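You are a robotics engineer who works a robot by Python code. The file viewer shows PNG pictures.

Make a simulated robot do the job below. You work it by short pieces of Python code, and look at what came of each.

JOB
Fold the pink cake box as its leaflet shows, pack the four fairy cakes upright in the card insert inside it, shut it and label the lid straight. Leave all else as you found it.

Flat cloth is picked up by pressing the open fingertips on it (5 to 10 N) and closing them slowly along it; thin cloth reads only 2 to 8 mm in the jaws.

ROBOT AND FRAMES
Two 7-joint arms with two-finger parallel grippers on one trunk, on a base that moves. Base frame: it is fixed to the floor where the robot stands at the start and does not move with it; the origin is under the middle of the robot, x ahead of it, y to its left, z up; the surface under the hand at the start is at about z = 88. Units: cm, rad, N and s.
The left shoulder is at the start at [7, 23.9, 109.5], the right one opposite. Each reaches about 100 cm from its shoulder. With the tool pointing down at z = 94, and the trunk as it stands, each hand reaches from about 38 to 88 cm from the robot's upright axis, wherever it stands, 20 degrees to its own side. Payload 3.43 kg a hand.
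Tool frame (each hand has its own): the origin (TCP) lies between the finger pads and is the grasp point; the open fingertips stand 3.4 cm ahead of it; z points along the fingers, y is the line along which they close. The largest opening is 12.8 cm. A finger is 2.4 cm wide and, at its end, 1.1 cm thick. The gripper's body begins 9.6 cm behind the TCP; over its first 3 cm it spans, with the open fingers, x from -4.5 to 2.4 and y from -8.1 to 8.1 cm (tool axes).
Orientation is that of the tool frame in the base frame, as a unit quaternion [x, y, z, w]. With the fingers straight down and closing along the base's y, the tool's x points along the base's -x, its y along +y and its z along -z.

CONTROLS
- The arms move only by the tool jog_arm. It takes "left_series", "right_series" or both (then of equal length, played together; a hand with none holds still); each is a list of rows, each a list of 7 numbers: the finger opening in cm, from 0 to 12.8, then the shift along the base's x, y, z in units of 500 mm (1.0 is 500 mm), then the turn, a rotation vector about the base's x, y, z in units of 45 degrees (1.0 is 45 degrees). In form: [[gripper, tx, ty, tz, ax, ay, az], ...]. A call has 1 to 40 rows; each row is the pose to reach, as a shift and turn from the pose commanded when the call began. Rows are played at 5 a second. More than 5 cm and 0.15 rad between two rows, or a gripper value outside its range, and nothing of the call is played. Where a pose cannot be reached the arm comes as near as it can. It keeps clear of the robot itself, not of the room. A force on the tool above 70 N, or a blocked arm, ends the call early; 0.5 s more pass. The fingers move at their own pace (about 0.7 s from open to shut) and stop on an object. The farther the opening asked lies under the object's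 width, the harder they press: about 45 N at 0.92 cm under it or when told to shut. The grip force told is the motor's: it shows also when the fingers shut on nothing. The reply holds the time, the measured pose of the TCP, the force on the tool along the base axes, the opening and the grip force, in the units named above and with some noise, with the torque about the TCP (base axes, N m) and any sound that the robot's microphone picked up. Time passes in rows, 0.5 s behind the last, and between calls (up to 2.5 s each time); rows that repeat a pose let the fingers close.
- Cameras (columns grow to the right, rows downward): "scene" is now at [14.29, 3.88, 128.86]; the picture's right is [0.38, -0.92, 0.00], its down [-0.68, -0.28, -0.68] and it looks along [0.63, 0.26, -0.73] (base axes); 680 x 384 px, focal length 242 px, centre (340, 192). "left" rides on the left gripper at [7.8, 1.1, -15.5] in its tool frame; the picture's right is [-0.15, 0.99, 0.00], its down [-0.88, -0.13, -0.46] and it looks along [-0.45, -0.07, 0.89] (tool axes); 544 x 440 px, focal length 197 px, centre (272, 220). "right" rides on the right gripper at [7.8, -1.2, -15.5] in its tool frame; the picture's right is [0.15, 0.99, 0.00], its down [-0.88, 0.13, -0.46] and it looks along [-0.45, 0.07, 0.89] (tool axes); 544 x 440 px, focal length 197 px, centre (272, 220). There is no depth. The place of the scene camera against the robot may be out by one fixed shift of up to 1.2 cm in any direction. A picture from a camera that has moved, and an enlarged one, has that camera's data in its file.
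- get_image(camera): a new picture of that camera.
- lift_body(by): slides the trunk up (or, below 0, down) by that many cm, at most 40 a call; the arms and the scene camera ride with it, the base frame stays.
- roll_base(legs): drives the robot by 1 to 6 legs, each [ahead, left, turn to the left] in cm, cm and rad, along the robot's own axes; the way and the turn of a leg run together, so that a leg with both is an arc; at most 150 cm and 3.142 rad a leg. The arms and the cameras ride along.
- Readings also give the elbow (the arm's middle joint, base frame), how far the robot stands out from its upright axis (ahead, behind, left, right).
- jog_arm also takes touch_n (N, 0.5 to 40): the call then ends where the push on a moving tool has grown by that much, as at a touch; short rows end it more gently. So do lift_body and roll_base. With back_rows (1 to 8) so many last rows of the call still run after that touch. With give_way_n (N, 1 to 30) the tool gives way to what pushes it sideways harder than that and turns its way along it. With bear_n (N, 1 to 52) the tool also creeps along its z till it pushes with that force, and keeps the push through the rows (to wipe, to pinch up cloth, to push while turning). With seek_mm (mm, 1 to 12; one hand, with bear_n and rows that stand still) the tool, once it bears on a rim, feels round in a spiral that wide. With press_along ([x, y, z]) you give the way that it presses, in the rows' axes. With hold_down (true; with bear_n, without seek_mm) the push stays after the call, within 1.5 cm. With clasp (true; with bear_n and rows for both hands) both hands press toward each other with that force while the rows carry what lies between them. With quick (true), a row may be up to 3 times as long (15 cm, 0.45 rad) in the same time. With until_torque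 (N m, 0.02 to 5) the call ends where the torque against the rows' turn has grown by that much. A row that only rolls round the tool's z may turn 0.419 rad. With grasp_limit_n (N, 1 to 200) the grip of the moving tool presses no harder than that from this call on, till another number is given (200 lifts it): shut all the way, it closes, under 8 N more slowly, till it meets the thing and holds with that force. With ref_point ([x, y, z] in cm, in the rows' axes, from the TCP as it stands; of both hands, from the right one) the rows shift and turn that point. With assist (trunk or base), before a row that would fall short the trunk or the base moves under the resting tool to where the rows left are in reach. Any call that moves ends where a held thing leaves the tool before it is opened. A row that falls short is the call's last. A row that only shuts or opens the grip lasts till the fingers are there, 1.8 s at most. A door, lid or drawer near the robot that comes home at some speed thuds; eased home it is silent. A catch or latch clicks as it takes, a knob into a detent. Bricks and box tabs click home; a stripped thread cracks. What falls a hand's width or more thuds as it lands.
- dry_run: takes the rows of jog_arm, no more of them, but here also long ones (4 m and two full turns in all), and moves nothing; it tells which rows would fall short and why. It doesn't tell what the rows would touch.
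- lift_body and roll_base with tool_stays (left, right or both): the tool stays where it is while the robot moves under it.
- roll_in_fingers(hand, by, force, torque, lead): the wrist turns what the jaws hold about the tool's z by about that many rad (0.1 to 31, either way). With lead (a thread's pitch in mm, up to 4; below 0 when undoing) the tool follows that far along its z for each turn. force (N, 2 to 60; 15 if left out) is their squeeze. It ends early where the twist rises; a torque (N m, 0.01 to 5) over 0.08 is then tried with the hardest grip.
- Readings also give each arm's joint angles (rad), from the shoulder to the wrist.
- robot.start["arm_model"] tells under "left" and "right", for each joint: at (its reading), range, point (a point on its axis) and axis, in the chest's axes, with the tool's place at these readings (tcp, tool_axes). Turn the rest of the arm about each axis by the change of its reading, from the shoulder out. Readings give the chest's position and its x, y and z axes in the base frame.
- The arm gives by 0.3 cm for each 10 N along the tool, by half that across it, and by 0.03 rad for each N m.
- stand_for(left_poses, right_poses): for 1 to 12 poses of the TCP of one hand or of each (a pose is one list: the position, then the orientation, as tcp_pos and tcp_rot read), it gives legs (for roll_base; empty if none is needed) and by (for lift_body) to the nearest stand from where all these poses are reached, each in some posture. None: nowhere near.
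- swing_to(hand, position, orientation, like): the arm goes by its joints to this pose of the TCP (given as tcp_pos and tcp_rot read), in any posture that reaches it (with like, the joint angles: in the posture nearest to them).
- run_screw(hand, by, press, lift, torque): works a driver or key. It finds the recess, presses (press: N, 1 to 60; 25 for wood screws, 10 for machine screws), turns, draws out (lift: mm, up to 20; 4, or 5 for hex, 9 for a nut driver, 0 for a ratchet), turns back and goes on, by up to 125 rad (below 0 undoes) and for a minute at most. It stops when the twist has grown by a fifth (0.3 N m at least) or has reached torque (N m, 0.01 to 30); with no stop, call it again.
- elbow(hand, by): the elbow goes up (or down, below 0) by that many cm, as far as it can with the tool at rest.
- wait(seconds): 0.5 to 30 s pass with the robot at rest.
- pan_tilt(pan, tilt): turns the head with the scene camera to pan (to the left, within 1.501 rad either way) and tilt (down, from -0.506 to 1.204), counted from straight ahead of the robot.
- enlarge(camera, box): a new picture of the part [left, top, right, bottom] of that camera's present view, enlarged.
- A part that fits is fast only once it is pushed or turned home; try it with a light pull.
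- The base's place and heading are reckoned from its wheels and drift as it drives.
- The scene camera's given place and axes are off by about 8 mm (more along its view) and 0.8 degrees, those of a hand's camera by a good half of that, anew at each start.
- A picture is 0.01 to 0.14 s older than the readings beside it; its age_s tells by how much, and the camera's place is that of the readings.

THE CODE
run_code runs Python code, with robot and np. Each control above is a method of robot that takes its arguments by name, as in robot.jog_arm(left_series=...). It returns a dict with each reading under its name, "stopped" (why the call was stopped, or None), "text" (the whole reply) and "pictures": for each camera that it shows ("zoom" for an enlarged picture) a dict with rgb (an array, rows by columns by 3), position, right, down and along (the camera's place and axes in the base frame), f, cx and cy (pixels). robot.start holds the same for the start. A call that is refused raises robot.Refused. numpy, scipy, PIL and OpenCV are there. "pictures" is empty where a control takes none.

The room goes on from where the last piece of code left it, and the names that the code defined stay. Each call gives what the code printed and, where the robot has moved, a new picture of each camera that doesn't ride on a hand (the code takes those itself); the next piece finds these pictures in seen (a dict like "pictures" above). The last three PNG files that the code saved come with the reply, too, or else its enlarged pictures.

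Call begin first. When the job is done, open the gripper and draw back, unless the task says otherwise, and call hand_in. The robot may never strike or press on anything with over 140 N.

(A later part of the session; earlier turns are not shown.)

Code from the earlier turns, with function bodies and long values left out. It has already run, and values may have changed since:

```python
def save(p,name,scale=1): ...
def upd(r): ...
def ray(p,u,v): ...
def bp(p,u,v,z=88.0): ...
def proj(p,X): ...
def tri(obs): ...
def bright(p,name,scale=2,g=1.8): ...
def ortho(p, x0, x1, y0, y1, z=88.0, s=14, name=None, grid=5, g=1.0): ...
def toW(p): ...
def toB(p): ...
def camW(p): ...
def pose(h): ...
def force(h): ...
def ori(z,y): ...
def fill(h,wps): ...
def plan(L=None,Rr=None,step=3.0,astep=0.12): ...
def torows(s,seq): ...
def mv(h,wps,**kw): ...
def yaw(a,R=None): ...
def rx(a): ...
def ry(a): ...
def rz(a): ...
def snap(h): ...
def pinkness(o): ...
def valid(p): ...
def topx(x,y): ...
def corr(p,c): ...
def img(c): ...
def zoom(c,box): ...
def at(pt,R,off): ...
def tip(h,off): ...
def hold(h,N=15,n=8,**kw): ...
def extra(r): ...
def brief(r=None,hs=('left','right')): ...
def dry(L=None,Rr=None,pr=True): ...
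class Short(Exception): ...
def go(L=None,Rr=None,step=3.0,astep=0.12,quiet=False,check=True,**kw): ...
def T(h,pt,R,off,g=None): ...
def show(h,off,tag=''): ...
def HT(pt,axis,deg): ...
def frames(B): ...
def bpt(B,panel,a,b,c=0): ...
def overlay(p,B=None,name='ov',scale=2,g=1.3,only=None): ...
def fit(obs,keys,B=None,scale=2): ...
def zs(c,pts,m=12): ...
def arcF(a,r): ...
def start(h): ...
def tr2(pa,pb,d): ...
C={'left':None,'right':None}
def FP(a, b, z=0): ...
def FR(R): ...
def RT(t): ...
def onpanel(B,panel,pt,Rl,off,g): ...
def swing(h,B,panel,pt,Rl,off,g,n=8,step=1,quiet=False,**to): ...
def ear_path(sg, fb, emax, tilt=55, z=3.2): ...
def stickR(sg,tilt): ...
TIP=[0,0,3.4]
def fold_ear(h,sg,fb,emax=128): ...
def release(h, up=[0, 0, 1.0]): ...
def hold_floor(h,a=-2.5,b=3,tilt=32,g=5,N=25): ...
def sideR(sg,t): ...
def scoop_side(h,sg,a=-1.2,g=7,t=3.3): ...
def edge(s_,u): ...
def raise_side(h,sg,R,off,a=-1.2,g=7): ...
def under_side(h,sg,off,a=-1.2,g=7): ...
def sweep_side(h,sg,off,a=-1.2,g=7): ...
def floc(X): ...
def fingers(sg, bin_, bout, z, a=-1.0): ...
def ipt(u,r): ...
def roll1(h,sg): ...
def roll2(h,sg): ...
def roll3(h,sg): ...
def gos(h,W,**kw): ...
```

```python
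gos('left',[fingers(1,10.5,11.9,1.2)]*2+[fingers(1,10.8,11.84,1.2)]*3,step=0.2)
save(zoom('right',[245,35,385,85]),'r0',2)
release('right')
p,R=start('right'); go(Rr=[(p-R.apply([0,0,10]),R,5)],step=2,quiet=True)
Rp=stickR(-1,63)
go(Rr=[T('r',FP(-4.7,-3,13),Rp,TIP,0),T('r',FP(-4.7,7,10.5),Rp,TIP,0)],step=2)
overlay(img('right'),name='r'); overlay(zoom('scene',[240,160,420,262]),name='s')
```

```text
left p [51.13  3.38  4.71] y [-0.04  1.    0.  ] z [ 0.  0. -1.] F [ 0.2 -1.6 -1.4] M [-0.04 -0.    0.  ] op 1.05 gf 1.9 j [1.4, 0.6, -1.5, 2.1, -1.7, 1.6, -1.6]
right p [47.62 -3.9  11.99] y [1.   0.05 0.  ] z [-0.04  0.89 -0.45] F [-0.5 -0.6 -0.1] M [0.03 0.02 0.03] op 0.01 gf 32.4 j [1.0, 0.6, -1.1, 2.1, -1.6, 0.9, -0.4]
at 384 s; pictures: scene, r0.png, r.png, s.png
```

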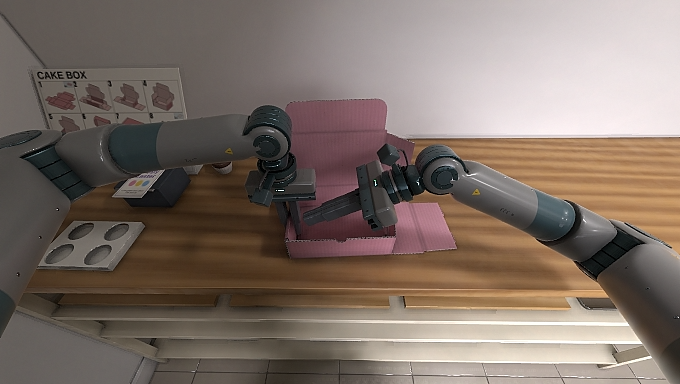

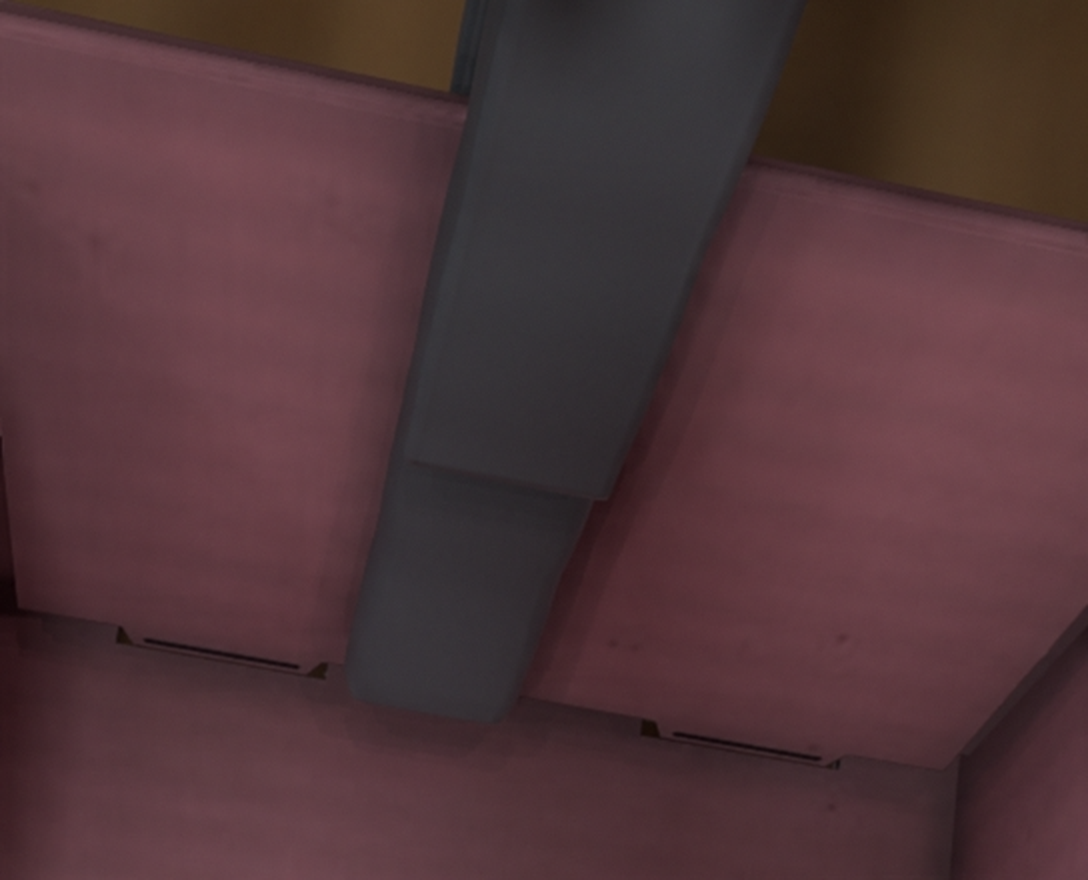

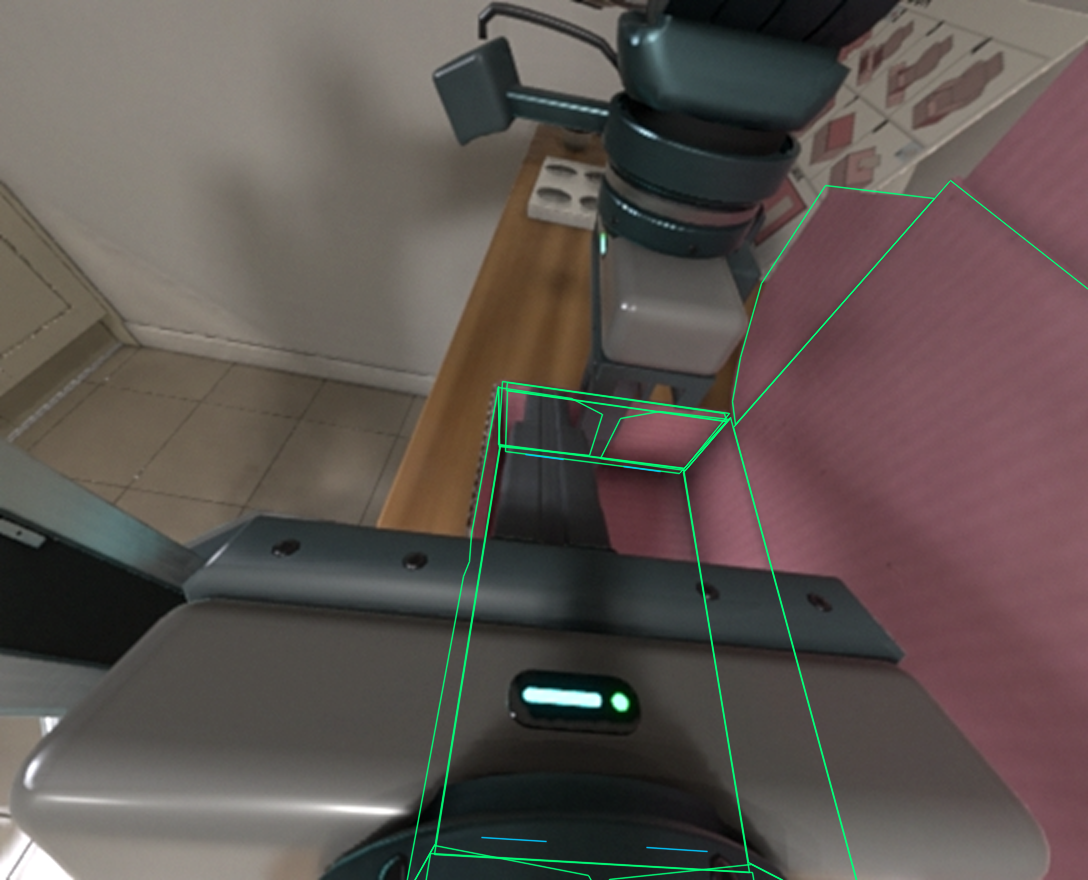

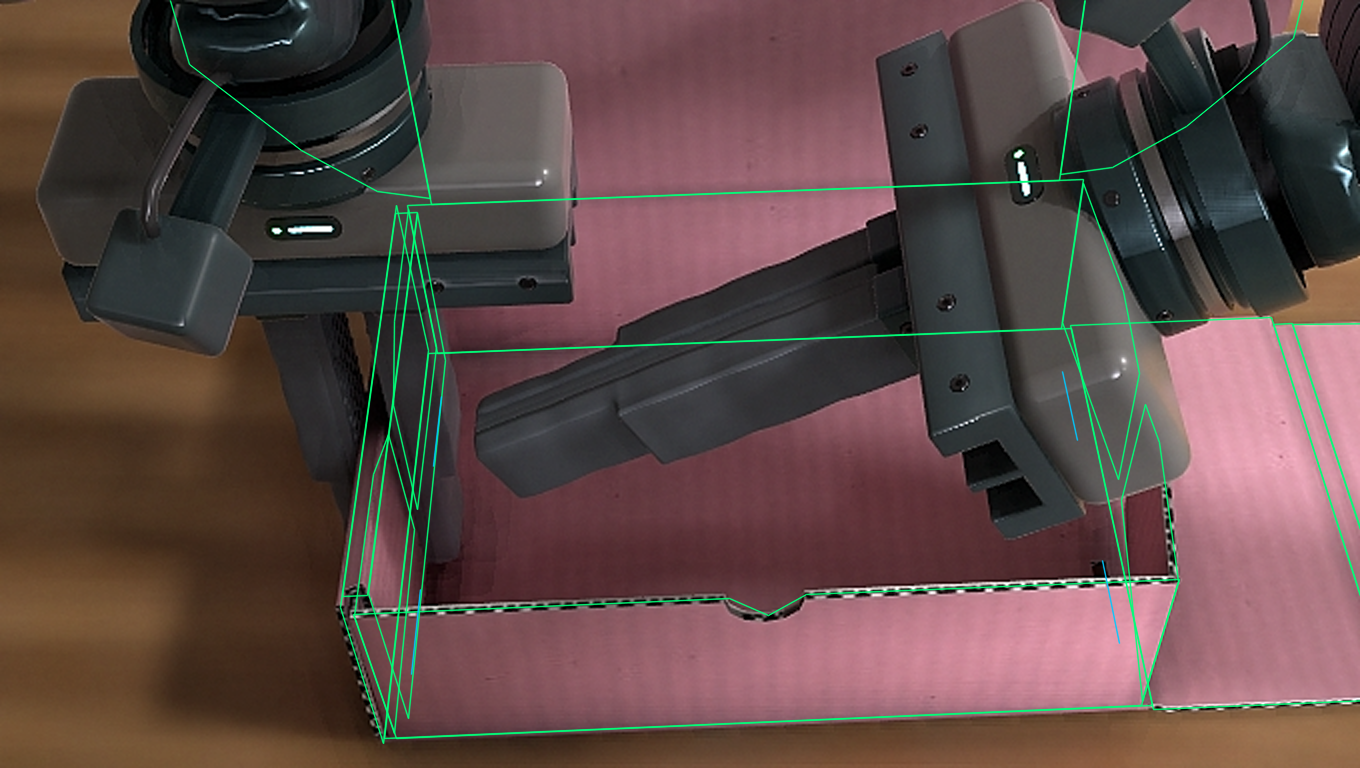

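```python
go(Rr=[T('r',FP(-4.7,11.6,10.2),Rp,TIP,0)],step=1)
go(Rr=[T('r',FP(-4.7,11.6,8.0),Rp,TIP,0)],step=0.2,touch_n=3); show('right',TIP)
for N in (10,20):
    r=upd(robot.jog_arm(right_series=[[0,0,0,0,0,0,0]]*8,bear_n=N,press_along=[0,0,-1])); C['right']=None; brief(r); show('right',TIP)
bright(zoom('scene',[270,190,350,260]),'s',2,1.3)
```

```text
right p [47.51  0.15 11.57] y [ 1.    0.05 -0.  ] z [-0.04  0.89 -0.45] F [ 0.5 -5.2 -2.4] M [ 0.26  0.1  -0.08] op 0.01 gf 32.2 j [1.0, 0.5, -1.1, 2.1, -1.7, 0.9, -0.3]
right p [47.5   0.48 10.12] y [ 1.    0.05 -0.  ] z [-0.04  0.89 -0.46] F [-0.6 -0.3 -0.3] M [ 0.01 -0.02  0.02] op 0.01 gf 32.0 j [1.0, 0.5, -1.1, 2.1, -1.7, 0.9, -0.3]
STOPPED: stopped in row 10 (right hand): the force on the tool changed by as much as was asked; the commanded pose now 
 tip [47.35  3.5   8.57] F [-0.6 -0.3 -0.3]
left p [51.21  3.31  4.67] y [-0.04  1.    0.  ] z [ 0.  0. -1.] F [0.6 3.4 0.8] M [-0.07 -0.02  0.01] op 1.05 gf 2.3 j [1.4, 0.6, -1.5, 2.1, -1.7, 1.6, -1.6]
right p [47.46 -0.02  9.78] y [1.   0.05 0.  ] z [-0.04  0.89 -0.45] F [-0.  -5.7  9.2] M [ 0.16 -0.02  0.01] op 0.01 gf 32.3 j [0.9, 0.5, -1.1, 2.1, -1.7, 0.8, -0.3]
 tip [47.33  3.02  8.25] F [-0.  -5.7  9.2]
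left p [51.03  3.49  4.73] y [-0.04  1.   -0.  ] z [-0. -0. -1.] F [ 0.2  6.4 -0.1] M [-0.2  -0.   -0.01] op 1.08 gf 3.7 j [1.4, 0.6, -1.5, 2.1, -1.7, 1.6, -1.6]
right p [47.62 -0.09  8.99] y [1.   0.04 0.  ] z [-0.04  0.9  -0.44] F [ 0.6 -8.4 16. ] M [ 0.41 -0.03  0.01] op 0.01 gf 32.5 j [0.9, 0.5, -1.1, 2.1, -1.7, 0.8, -0.3]
 tip [47.49  2.96  7.49] F [ 0.6 -8.4 16. ]
at 391 s; pictures: scene, s.png
```

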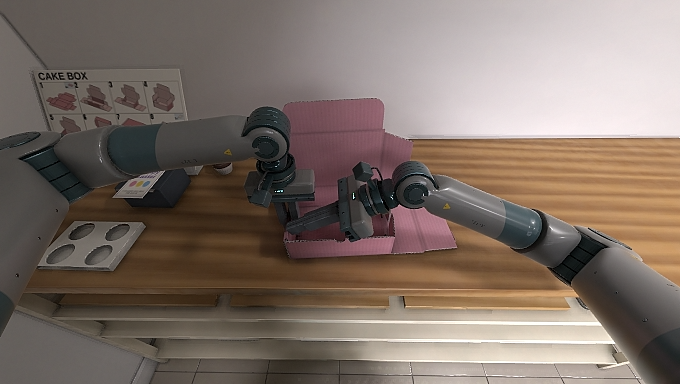

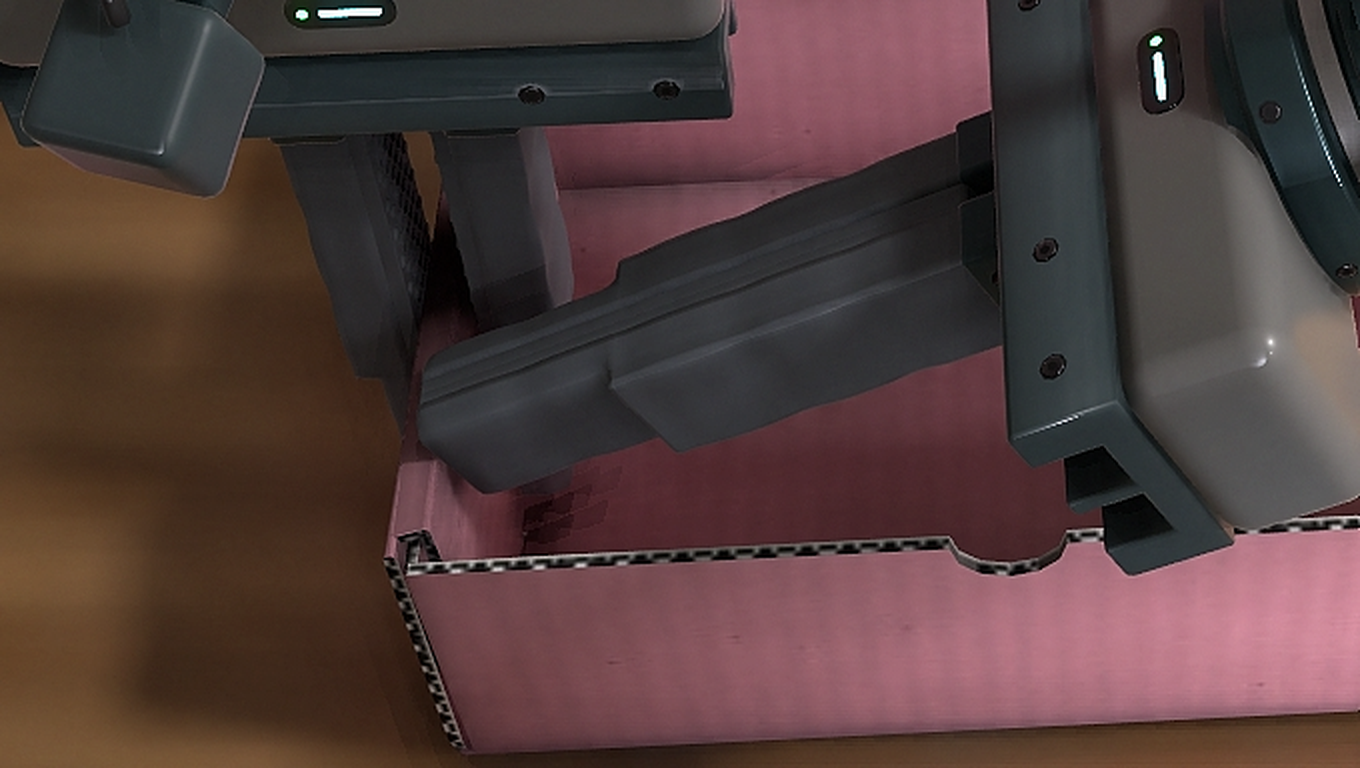

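```python
p,R=pose('right'); go(Rr=[(p+[0,-1.5,0.8],R),(p+[0.3,-6,4],R)],step=0.7)
go(Rr=[T('r',FP(-2.5,-5,6),stickR(-1,32),TIP,5)],step=1.5)
brief()
save(zs('right',[FP(-7,11,0),FP(7,11,0),FP(0,11,3)],8),'r0',2)
bright(zoom('scene',[270,190,350,260]),'s',2,1.3)
```

```text
right p [47.84 -5.65 12.25] y [ 1.    0.05 -0.  ] z [-0.04  0.89 -0.46] F [-0.4 -0.3 -0.1] M [ 0.02 -0.01  0.01] op 0.01 gf 32.6 j [1.0, 0.7, -1.0, 2.2, -1.6, 0.9, -0.4]
right p [ 50.34 -14.9    8.87] y [ 1.    0.05 -0.  ] z [-0.03  0.53 -0.85] F [ 1.1  0.6 -0.1] M [-0.01 -0.02 -0.01] op 5.0 gf 0.2 j [1.2, 0.7, -1.2, 2.1, -1.6, 1.3, -0.3]
left p [51.24  3.47  4.71] y [-0.04  1.    0.  ] z [-0.  0. -1.] F [-0.2 -0.6  0. ] M [-0.01 -0.02  0.  ] op 0.99 gf 1.4 j [1.4, 0.6, -1.5, 2.1, -1.7, 1.6, -1.6]
right p [ 50.34 -14.9    8.87] y [ 1.    0.05 -0.  ] z [-0.03  0.53 -0.85] F [ 1.1  0.6 -0.1] M [-0.01 -0.02 -0.01] op 5.0 gf 0.2 j [1.2, 0.7, -1.2, 2.1, -1.6, 1.3, -0.3]
at 396 s; pictures: scene, r0.png, s.png
```

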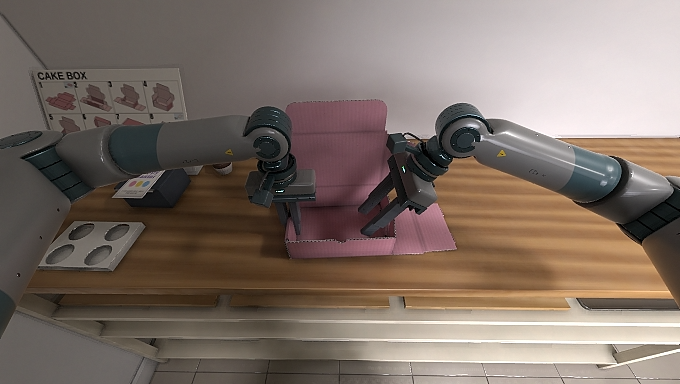

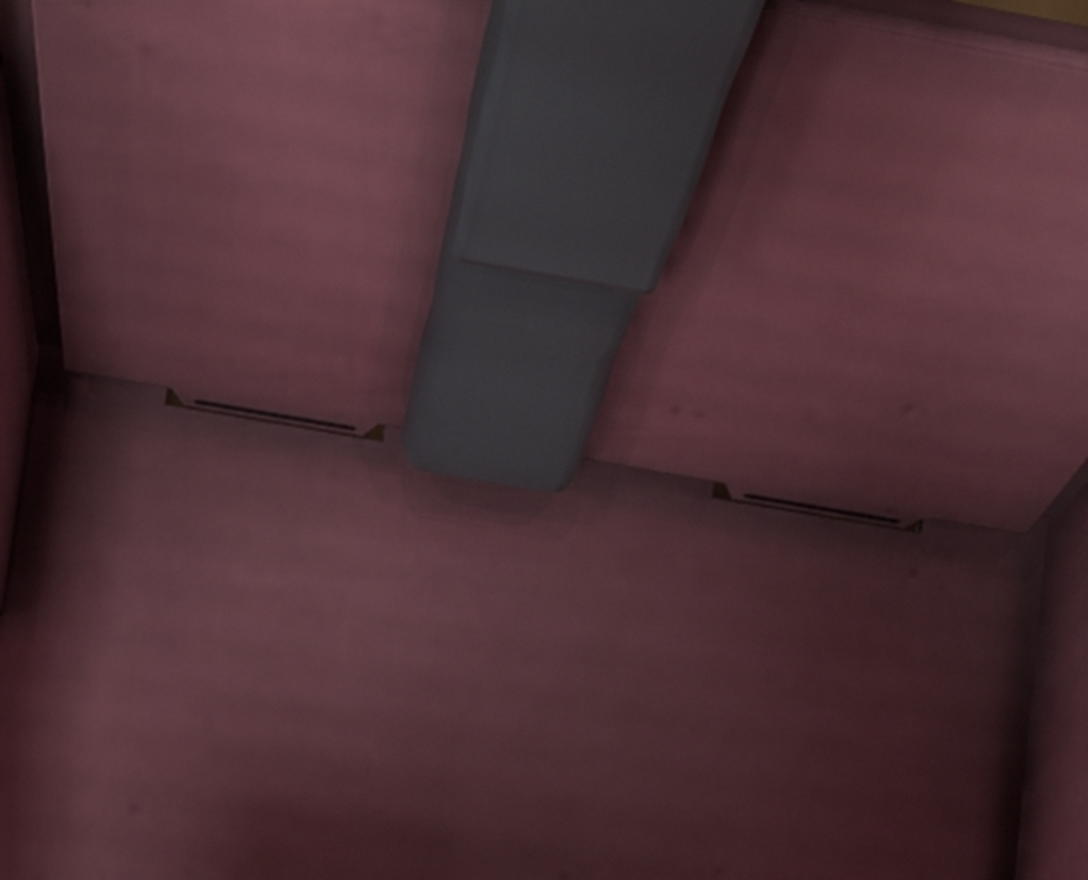

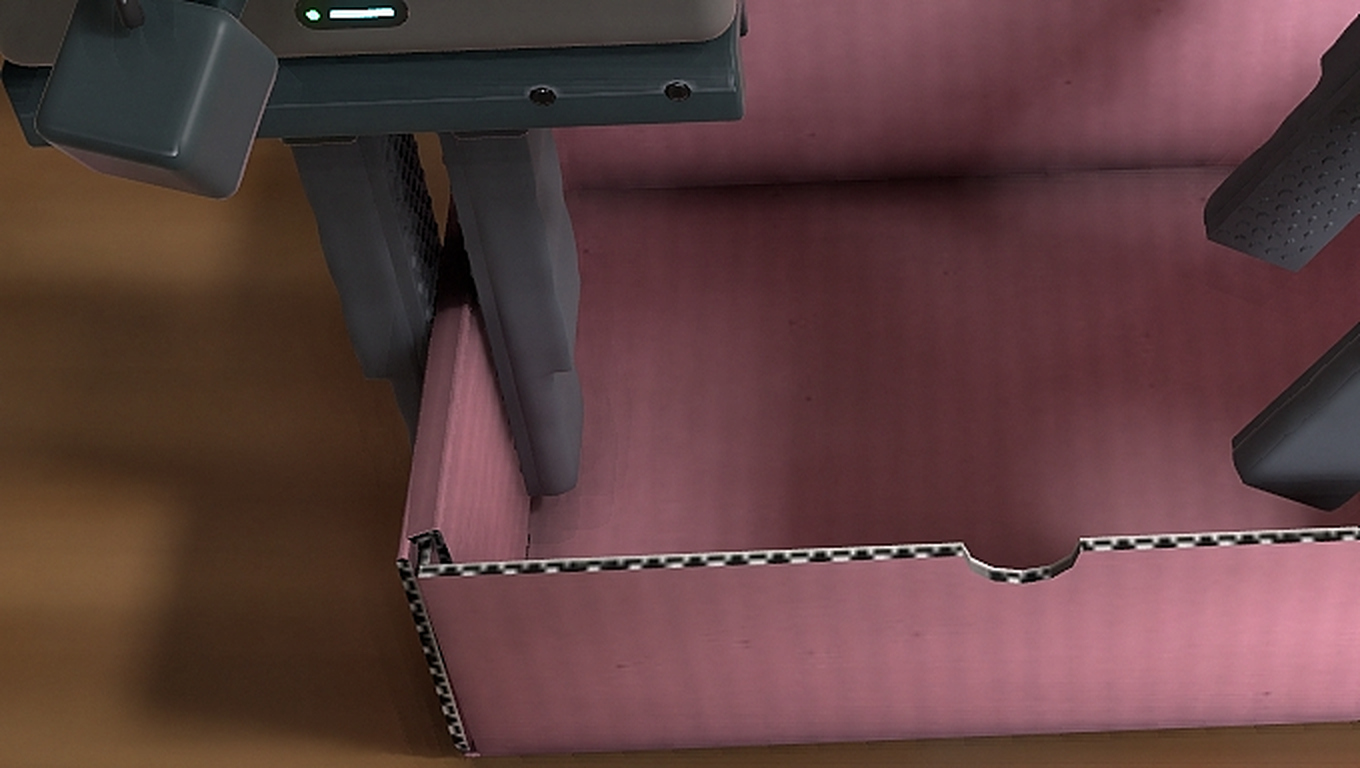

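```python
Rf=FR(ry(-62)*yaw(0))
W=[T('r',FP(-3,-8,14),stickR(-1,32),TIP,0),T('r',FP(-8,-12,15),FR(ry(-30)*yaw(-30)),TIP,0),T('r',FP(-10,-8,13),Rf,TIP,0),T('r',FP(-9,11.2,10.2),Rf,TIP,0),T('r',FP(-5.3,11.2,9.8),Rf,TIP,0)]
dry(Rr=W)
Rf2=FR(ry(-62)*yaw(180))
W2=[T('r',FP(-3,-8,14),stickR(-1,32),TIP,0),T('r',FP(-8,-12,15),FR(ry(-30)*yaw(-140)),TIP,0),T('r',FP(-10,-8,13),Rf2,TIP,0),T('r',FP(-9,11.2,10.2),Rf2,TIP,0),T('r',FP(-5.3,11.2,9.8),Rf2,TIP,0)]
dry(Rr=W2)
Rf3=FR(rz(35)*ry(-62)*yaw(180))
W3=[T('r',FP(-3,-8,14),stickR(-1,32),TIP,0),T('r',FP(-10,-5,13),Rf3,TIP,0),T('r',FP(-9,8.2,10.2),Rf3,TIP,0),T('r',FP(-5.3,11.2,9.8),Rf3,TIP,0)]
dry(Rr=W3)
```

```text
right hand would fall short: row 2, 3, 4 (row 2: joint 4 at its end (1 is at the shoulder); short by 1.2 cm and 0.209 rad; another posture of the arm reaches the last pose; with assist the robot looks for a place from which the rows are in reach)
right hand would fall short: row 2, 3, 4, 5 (row 2: joint 4 at its end (1 is at the shoulder); short by 2.5 cm and 0.349 rad; another posture of the arm reaches the last pose; with assist the robot looks for a place from which the rows are in reach)
right hand would fall short: row 2, 3, 4 (row 2: joint 4 at its end (1 is at the shoulder); short by 5.6 cm and 0.593 rad; another posture of the arm reaches the last pose; with assist the robot looks for a place from which the rows are in reach)
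at 396 s; pictures: scene
```

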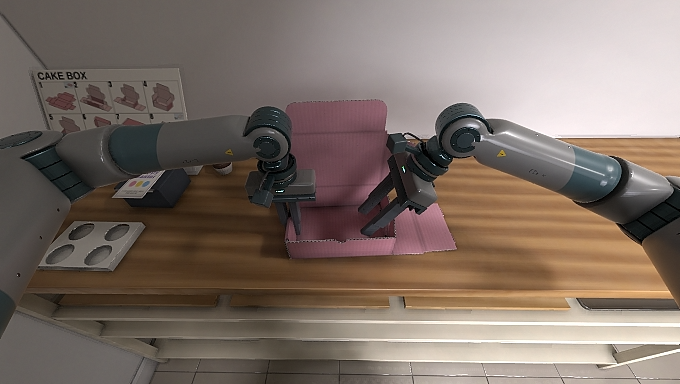

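```python
Rp=rz(-38)*stickR(-1,60)
LOW=[-1.2,0,3.4]
go(Rr=[T('r',FP(-3,-6,12),stickR(-1,40),TIP,0),T('r',FP(-5,3,12),Rp,TIP,0),T('r',FP(-5.2,11.0,9.0),Rp,LOW,0)],step=1.5)
go(Rr=[T('r',FP(-5.2,11.0,7.0),Rp,LOW,0)],step=0.2,touch_n=3); show('right',LOW); print(floc(tip('right',LOW)))
bright(zoom('scene',[270,190,350,260]),'s0',2,1.3)
for N in (10,18):
    r=upd(robot.jog_arm(right_series=[[0,0,0,0,0,0,0]]*8,bear_n=N,press_along=[0,0,-1])); C['right']=None; brief(r); print(floc(tip('right',LOW)))
bright(zoom('scene',[270,190,350,260]),'s',2,1.3)
```

```text
right hand would fall short: row 2, 3 (row 2: joint 4 at its end (1 is at the shoulder); short by 1.9 cm and 0.14 rad; another posture of the arm reaches the last pose; with assist the robot looks for a place from which the rows are in reach)
Traceback (most recent call last):
  File "code58", line 4, in <module>
    go(Rr=[T('r',FP(-3,-6,12),stickR(-1,40),TIP,0),T('r',FP(-5,3,12),Rp,TIP,0),T('r',FP(-5.2,11.0,9.0),Rp,LOW,0)],step=1.5)
    ~~^^^^^^^^^^^^^^^^^^^^^^^^^^^^^^^^^^^^^^^^^^^^^^^^^^^^^^^^^^^^^^^^^^^^^^^^^^^^^^^^^^^^^^^^^^^^^^^^^^^^^^^^^^^^^^^^^^^^^
  File "code15", line 23, in go
    if check and not dry(L,Rr,False): raise Short()
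                                      ^^^^^^^^^^^^^
Short
at 396 s; pictures: scene
```

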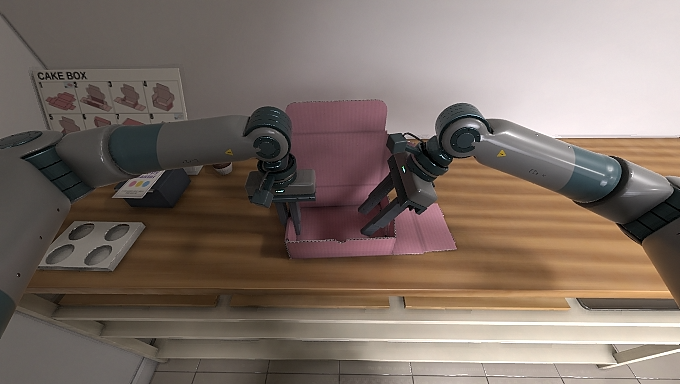

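```python
go(Rr=[T('r',FP(-3,-6,13),stickR(-1,40),TIP,0)],step=1.5,quiet=True)
r=upd(robot.roll_base(legs=[[-9,0,0]],tool_stays='both')); C={'left':None,'right':None}; brief(r)
r=upd(robot.lift_body(by=4,tool_stays='both')); brief(r)
overlay(zoom('scene',[250,150,430,252]),name='s')
dry(Rr=[T('r',FP(-5,3,12),Rp,TIP,0),T('r',FP(-5.2,11.0,9.0),Rp,LOW,0)])
```

```text
left p [51.36  3.33  4.6 ] y [-0.04  1.    0.  ] z [-0.  0. -1.] F [ 0.6  0.8 -0.3] M [-0.03  0.03 -0.01] op 0.99 gf 0.9 j [1.4, 0.5, -1.5, 1.8, -1.7, 1.6, -1.9]
right p [ 50.17 -16.4   15.35] y [1.   0.05 0.  ] z [-0.03  0.64 -0.76] F [ 0.   1.  -0.3] M [ 0.02  0.03 -0.04] op 0.0 gf 31.7 j [1.3, 0.7, -1.1, 1.8, -1.4, 1.3, -0.6]
left p [51.32  3.33  4.57] y [-0.04  1.    0.  ] z [-0.  0. -1.] F [-0.1  0.8 -0.8] M [-0.01 -0.02 -0.03] op 0.99 gf 1.1 j [1.4, 0.5, -1.5, 1.7, -1.7, 1.6, -1.9]
right p [ 50.04 -16.26  15.41] y [1.   0.05 0.  ] z [-0.03  0.64 -0.76] F [0.2 0.5 0.1] M [-0.02  0.03  0.01] op 0.0 gf 31.4 j [1.2, 0.7, -1.1, 1.8, -1.4, 1.3, -0.6]
every row is in reach
at 401 s; pictures: scene, s.png
```

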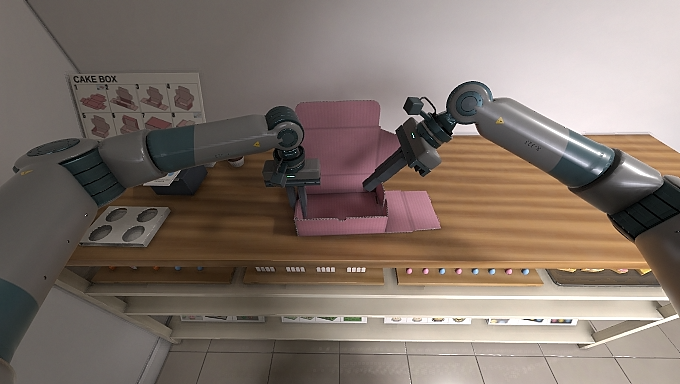

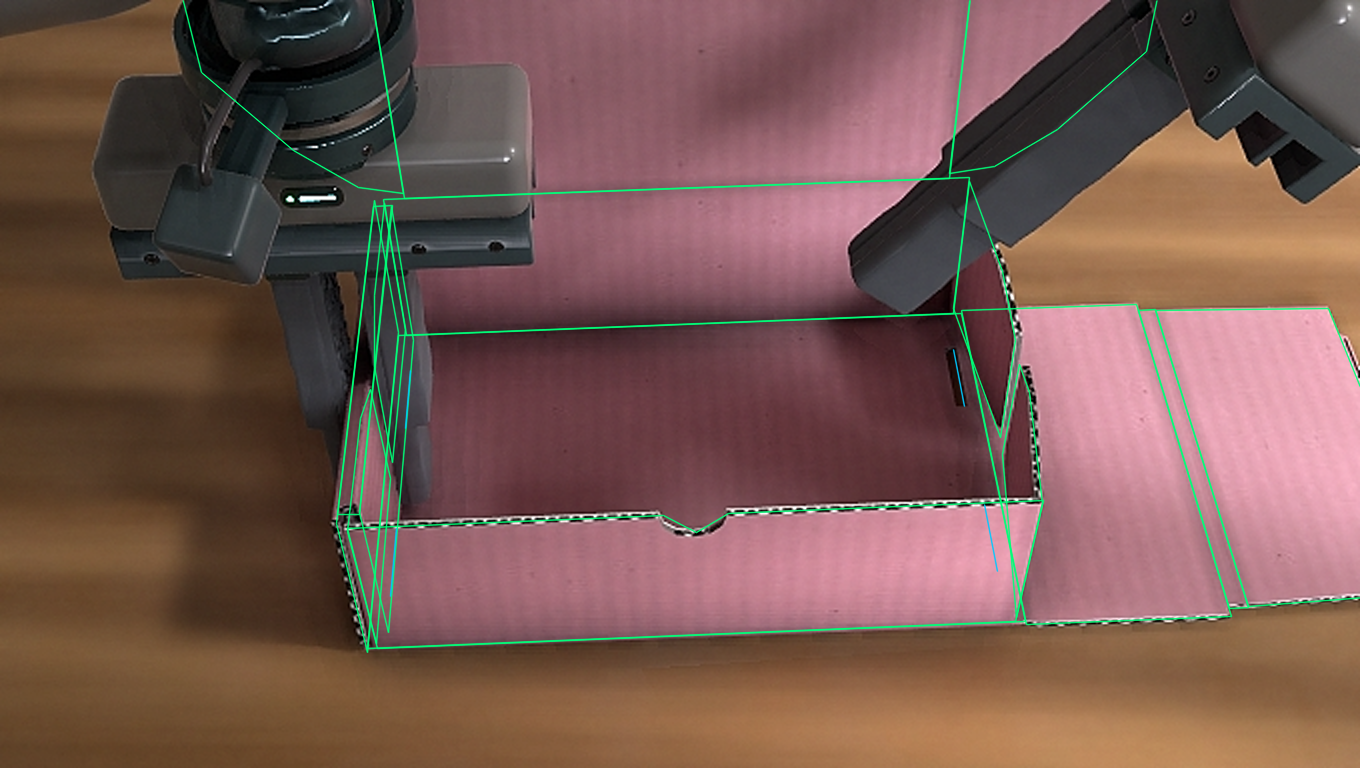

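```python
go(Rr=[T('r',FP(-5,3,12),Rp,TIP,0),T('r',FP(-5.2,11.0,9.0),Rp,LOW,0)],step=1.5)
go(Rr=[T('r',FP(-5.2,11.0,7.0),Rp,LOW,0)],step=0.2,touch_n=3); print(floc(tip('right',LOW)))
bright(zoom('scene',[280,190,350,250]),'s0',2,1.3)
for N in (10,18):
    r=upd(robot.jog_arm(right_series=[[0,0,0,0,0,0,0]]*8,bear_n=N,press_along=[0,0,-1])); C['right']=None; brief(r); print(floc(tip('right',LOW)))
bright(zoom('scene',[280,190,350,250]),'s',2,1.3)
```

```text
right p [45.48  0.91 11.82] y [ 0.81 -0.58 -0.  ] z [ 0.5   0.71 -0.5 ] F [ 0.4 -0.2 -0.4] M [-0.02 -0.01 -0.01] op 0.0 gf 31.9 j [0.8, 0.4, -1.1, 2.2, -2.6, 1.1, 0.6]
right p [45.48  0.85 10.54] y [ 0.81 -0.58 -0.  ] z [ 0.5  0.7 -0.5] F [-0.2 -1.6  1.2] M [0.02 0.01 0.  ] op 0.0 gf 32.3 j [0.8, 0.4, -1.1, 2.2, -2.6, 1.1, 0.6]
STOPPED: stopped in row 9 (right hand): the force on the tool changed by as much as was asked; the commanded pose now l
[-5.24447169 10.95086981  7.79602896]
left p [51.32  3.37  4.62] y [-0.04  1.    0.  ] z [ 0.  0. -1.] F [ 1.2  1.6 -0.9] M [-0.   -0.02 -0.03] op 0.99 gf 1.1 j [1.4, 0.5, -1.5, 1.7, -1.7, 1.6, -1.9]
right p [45.61  0.82 10.25] y [ 0.82 -0.58 -0.  ] z [ 0.5   0.71 -0.49] F [-0.1 -1.7  9.8] M [ 0.19 -0.11  0.01] op 0.0 gf 31.5 j [0.8, 0.4, -1.1, 2.2, -2.7, 1.1, 0.5]
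[-5.1061852  10.94901717  7.53650577]
left p [51.28  3.35  4.62] y [-0.04  1.    0.  ] z [ 0.  0. -1.] F [ 0.4  4.1 -0.6] M [-0.04 -0.03 -0.05] op 1.04 gf 1.4 j [1.4, 0.5, -1.5, 1.7, -1.7, 1.6, -1.9]
right p [45.5   0.72 10.19] y [ 0.81 -0.58  0.  ] z [ 0.51  0.71 -0.48] F [-0.6 -3.6 18.2] M [ 0.27 -0.22  0.02] op 0.0 gf 31.6 j [0.8, 0.4, -1.1, 2.2, -2.7, 1.1, 0.5]
  > heard: click, click
[-5.18970432 10.87584807  7.50491607]
at 411 s; pictures: scene, s0.png, s.png
```

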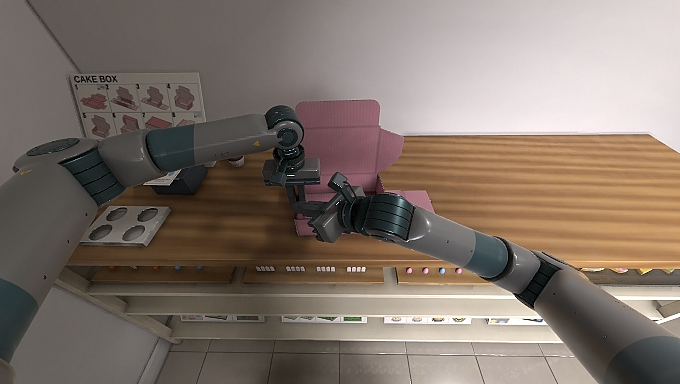

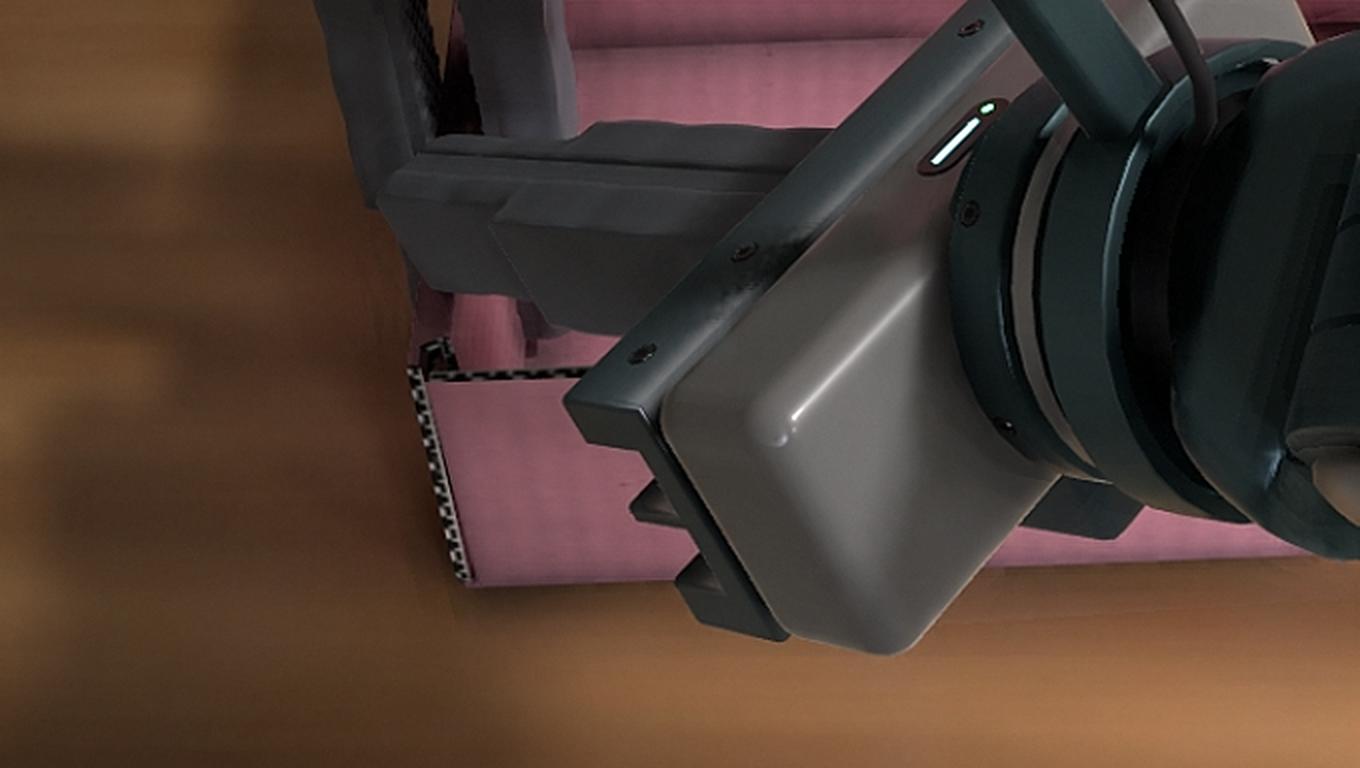

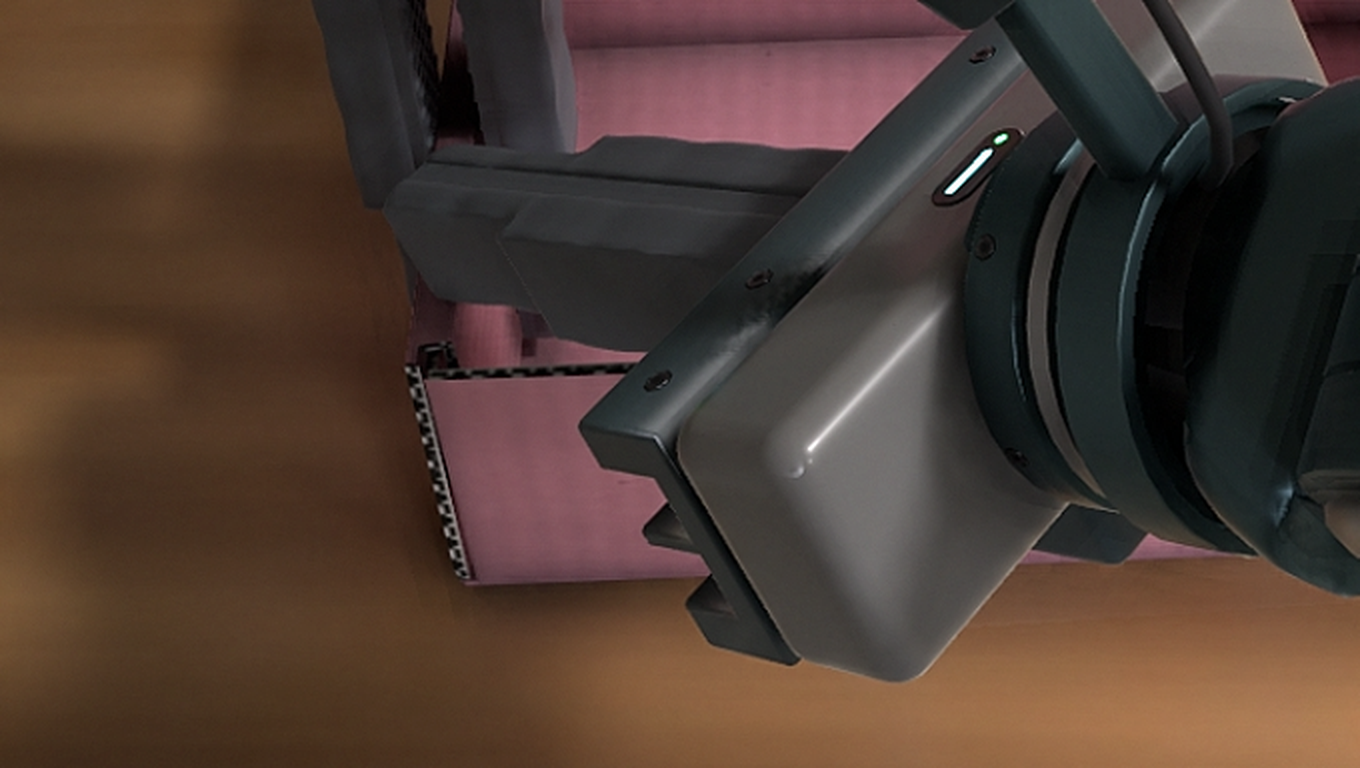

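```python
release('right',[0,-0.3,1.5])
go(Rr=[T('r',FP(-6,2,13),Rp,TIP,0),T('r',FP(-3,-22,15),stickR(-1,55),TIP,4)],step=2,quiet=True)
C['left']=None
gos('left',[fingers(1,9.8,12.8,1.3)]*2+[fingers(1,9.8,12.8,11)],step=1.5)
go(L=[T('l',FP(-2.5,10,13),stickR(1,32),TIP,5)],quiet=True)
upd(robot.wait(seconds=1))
Ps=zoom('scene',[250,90,490,250]);overlay(Ps,name='s'); Pr=img('right');overlay(Pr,name='r')
```

```text
left p [51.03  3.3  14.27] y [-0.04  1.    0.  ] z [-0.  0. -1.] F [-0.1  0.1  0.1] M [-0.01  0.01  0.01] op 3.01 gf 0.0 j [1.5, 0.5, -1.4, 1.8, -1.6, 1.7, -1.8]
at 424 s; pictures: scene, s.png, r.png
```

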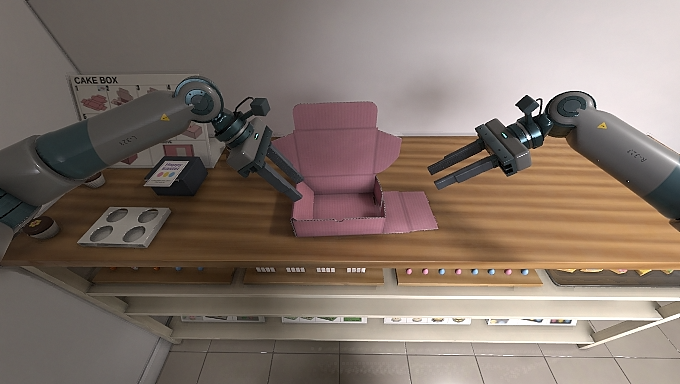

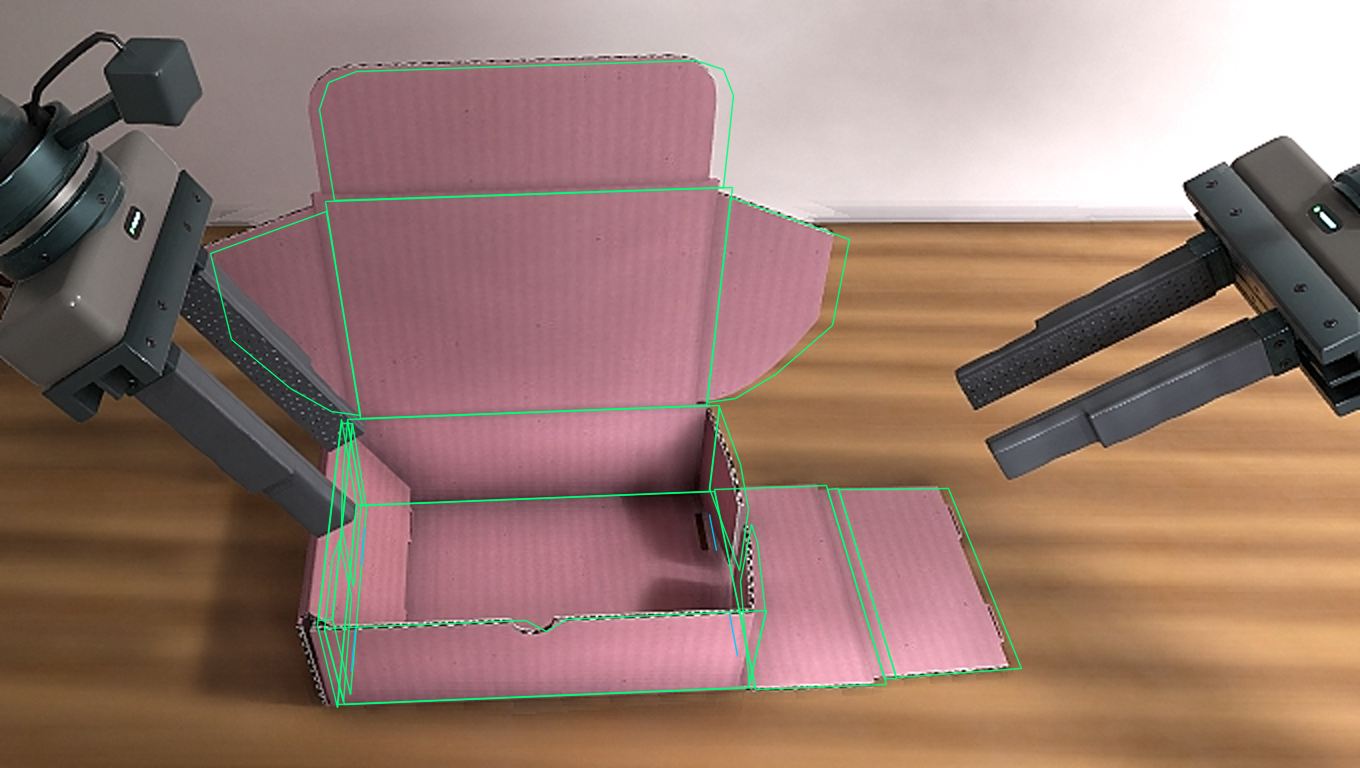

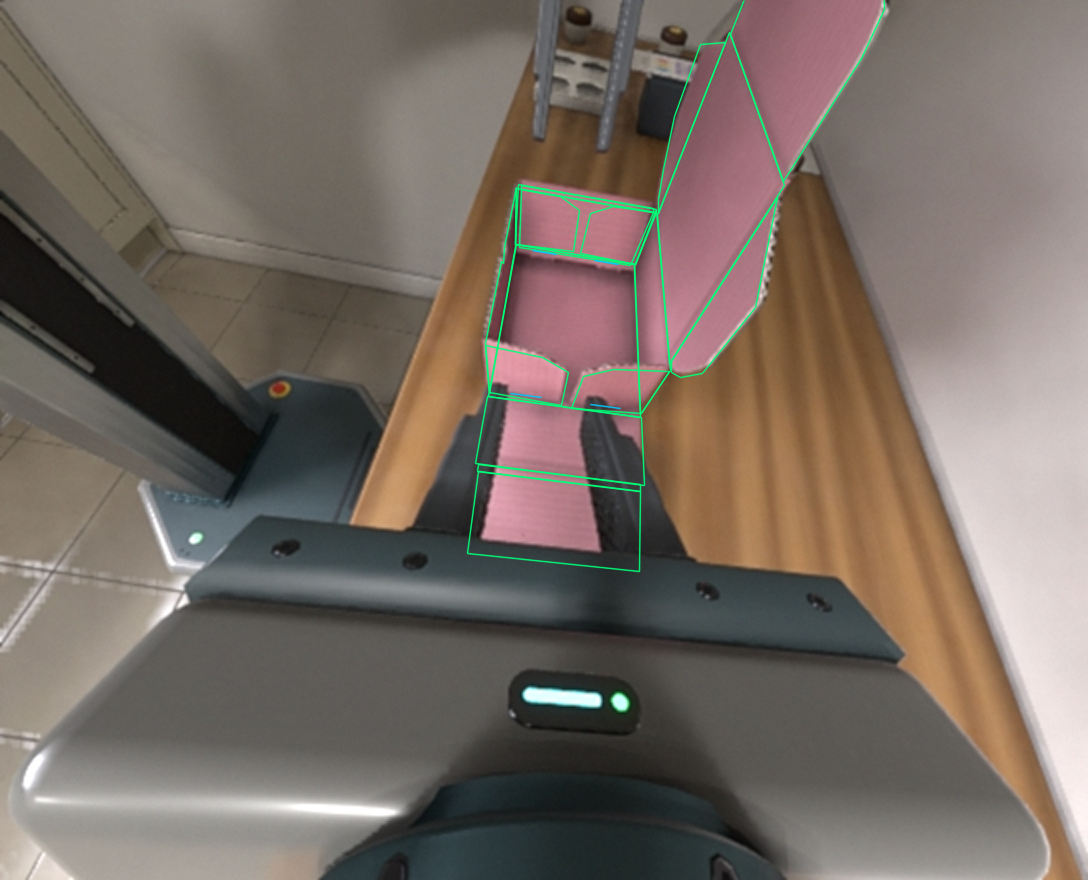

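```python
fit([(Ps,('floor',7.12,-26.7,0),(938,489)),(Ps,('floor',-7.12,-26.7,0),(1010,667)),(Ps,('floor',4,-10.95,0),(702,532)),(Ps,('back',14.95,-11.25,0),(708,405)),(Ps,('lid',29.8,-10.45,0),(719,179)),(Ps,('lid',29.8,10.45,0),(313,194)),(Ps,('wr',27.1,-16.85,0),(833,234)),(Ps,('front',-14.9,1.05,0),(513,623)),(Ps,('front',-14.9,-1.05,0),(553,621)),(Ps,('front',-14.9,-11.25,0),(753,610))],['x','y','yaw','back','lid','front','wr'])
go(L=[T('l',FP(2,7,13),FR(yaw(0)),TIP,12.8)],quiet=True)
go(L=[T('l',FP(-6,11,8.5),FR(ry(-35)*yaw(0)),TIP,12.8)],quiet=True); upd(robot.wait(seconds=0.5))
Zl=zs('left',[FP(-7.6,13,9),FP(-7.6,7,1),FP(0,13,9),FP(0,7,1)],10); bright(Zl,'l',2,1.5)
Zc=zs('scene',[FP(-7.6,14,9),FP(-7.6,6,0),FP(7,14,9)],4); bright(Zc,'s',2,1.3)
```

```text
{'x': 52.55, 'y': -7.3, 'yaw': 2.74, 'back': 88.49, 'lid': -1.8, 'front': 86.79, 'wr': 11.56} res [-1. -1. -1.  1.  0.  1.  1. -0. -2.  1.  0. -0.  1. -0. -0. -1.  1. -1.
  1.  2.]
at 430 s; pictures: scene, l.png, s.png
```

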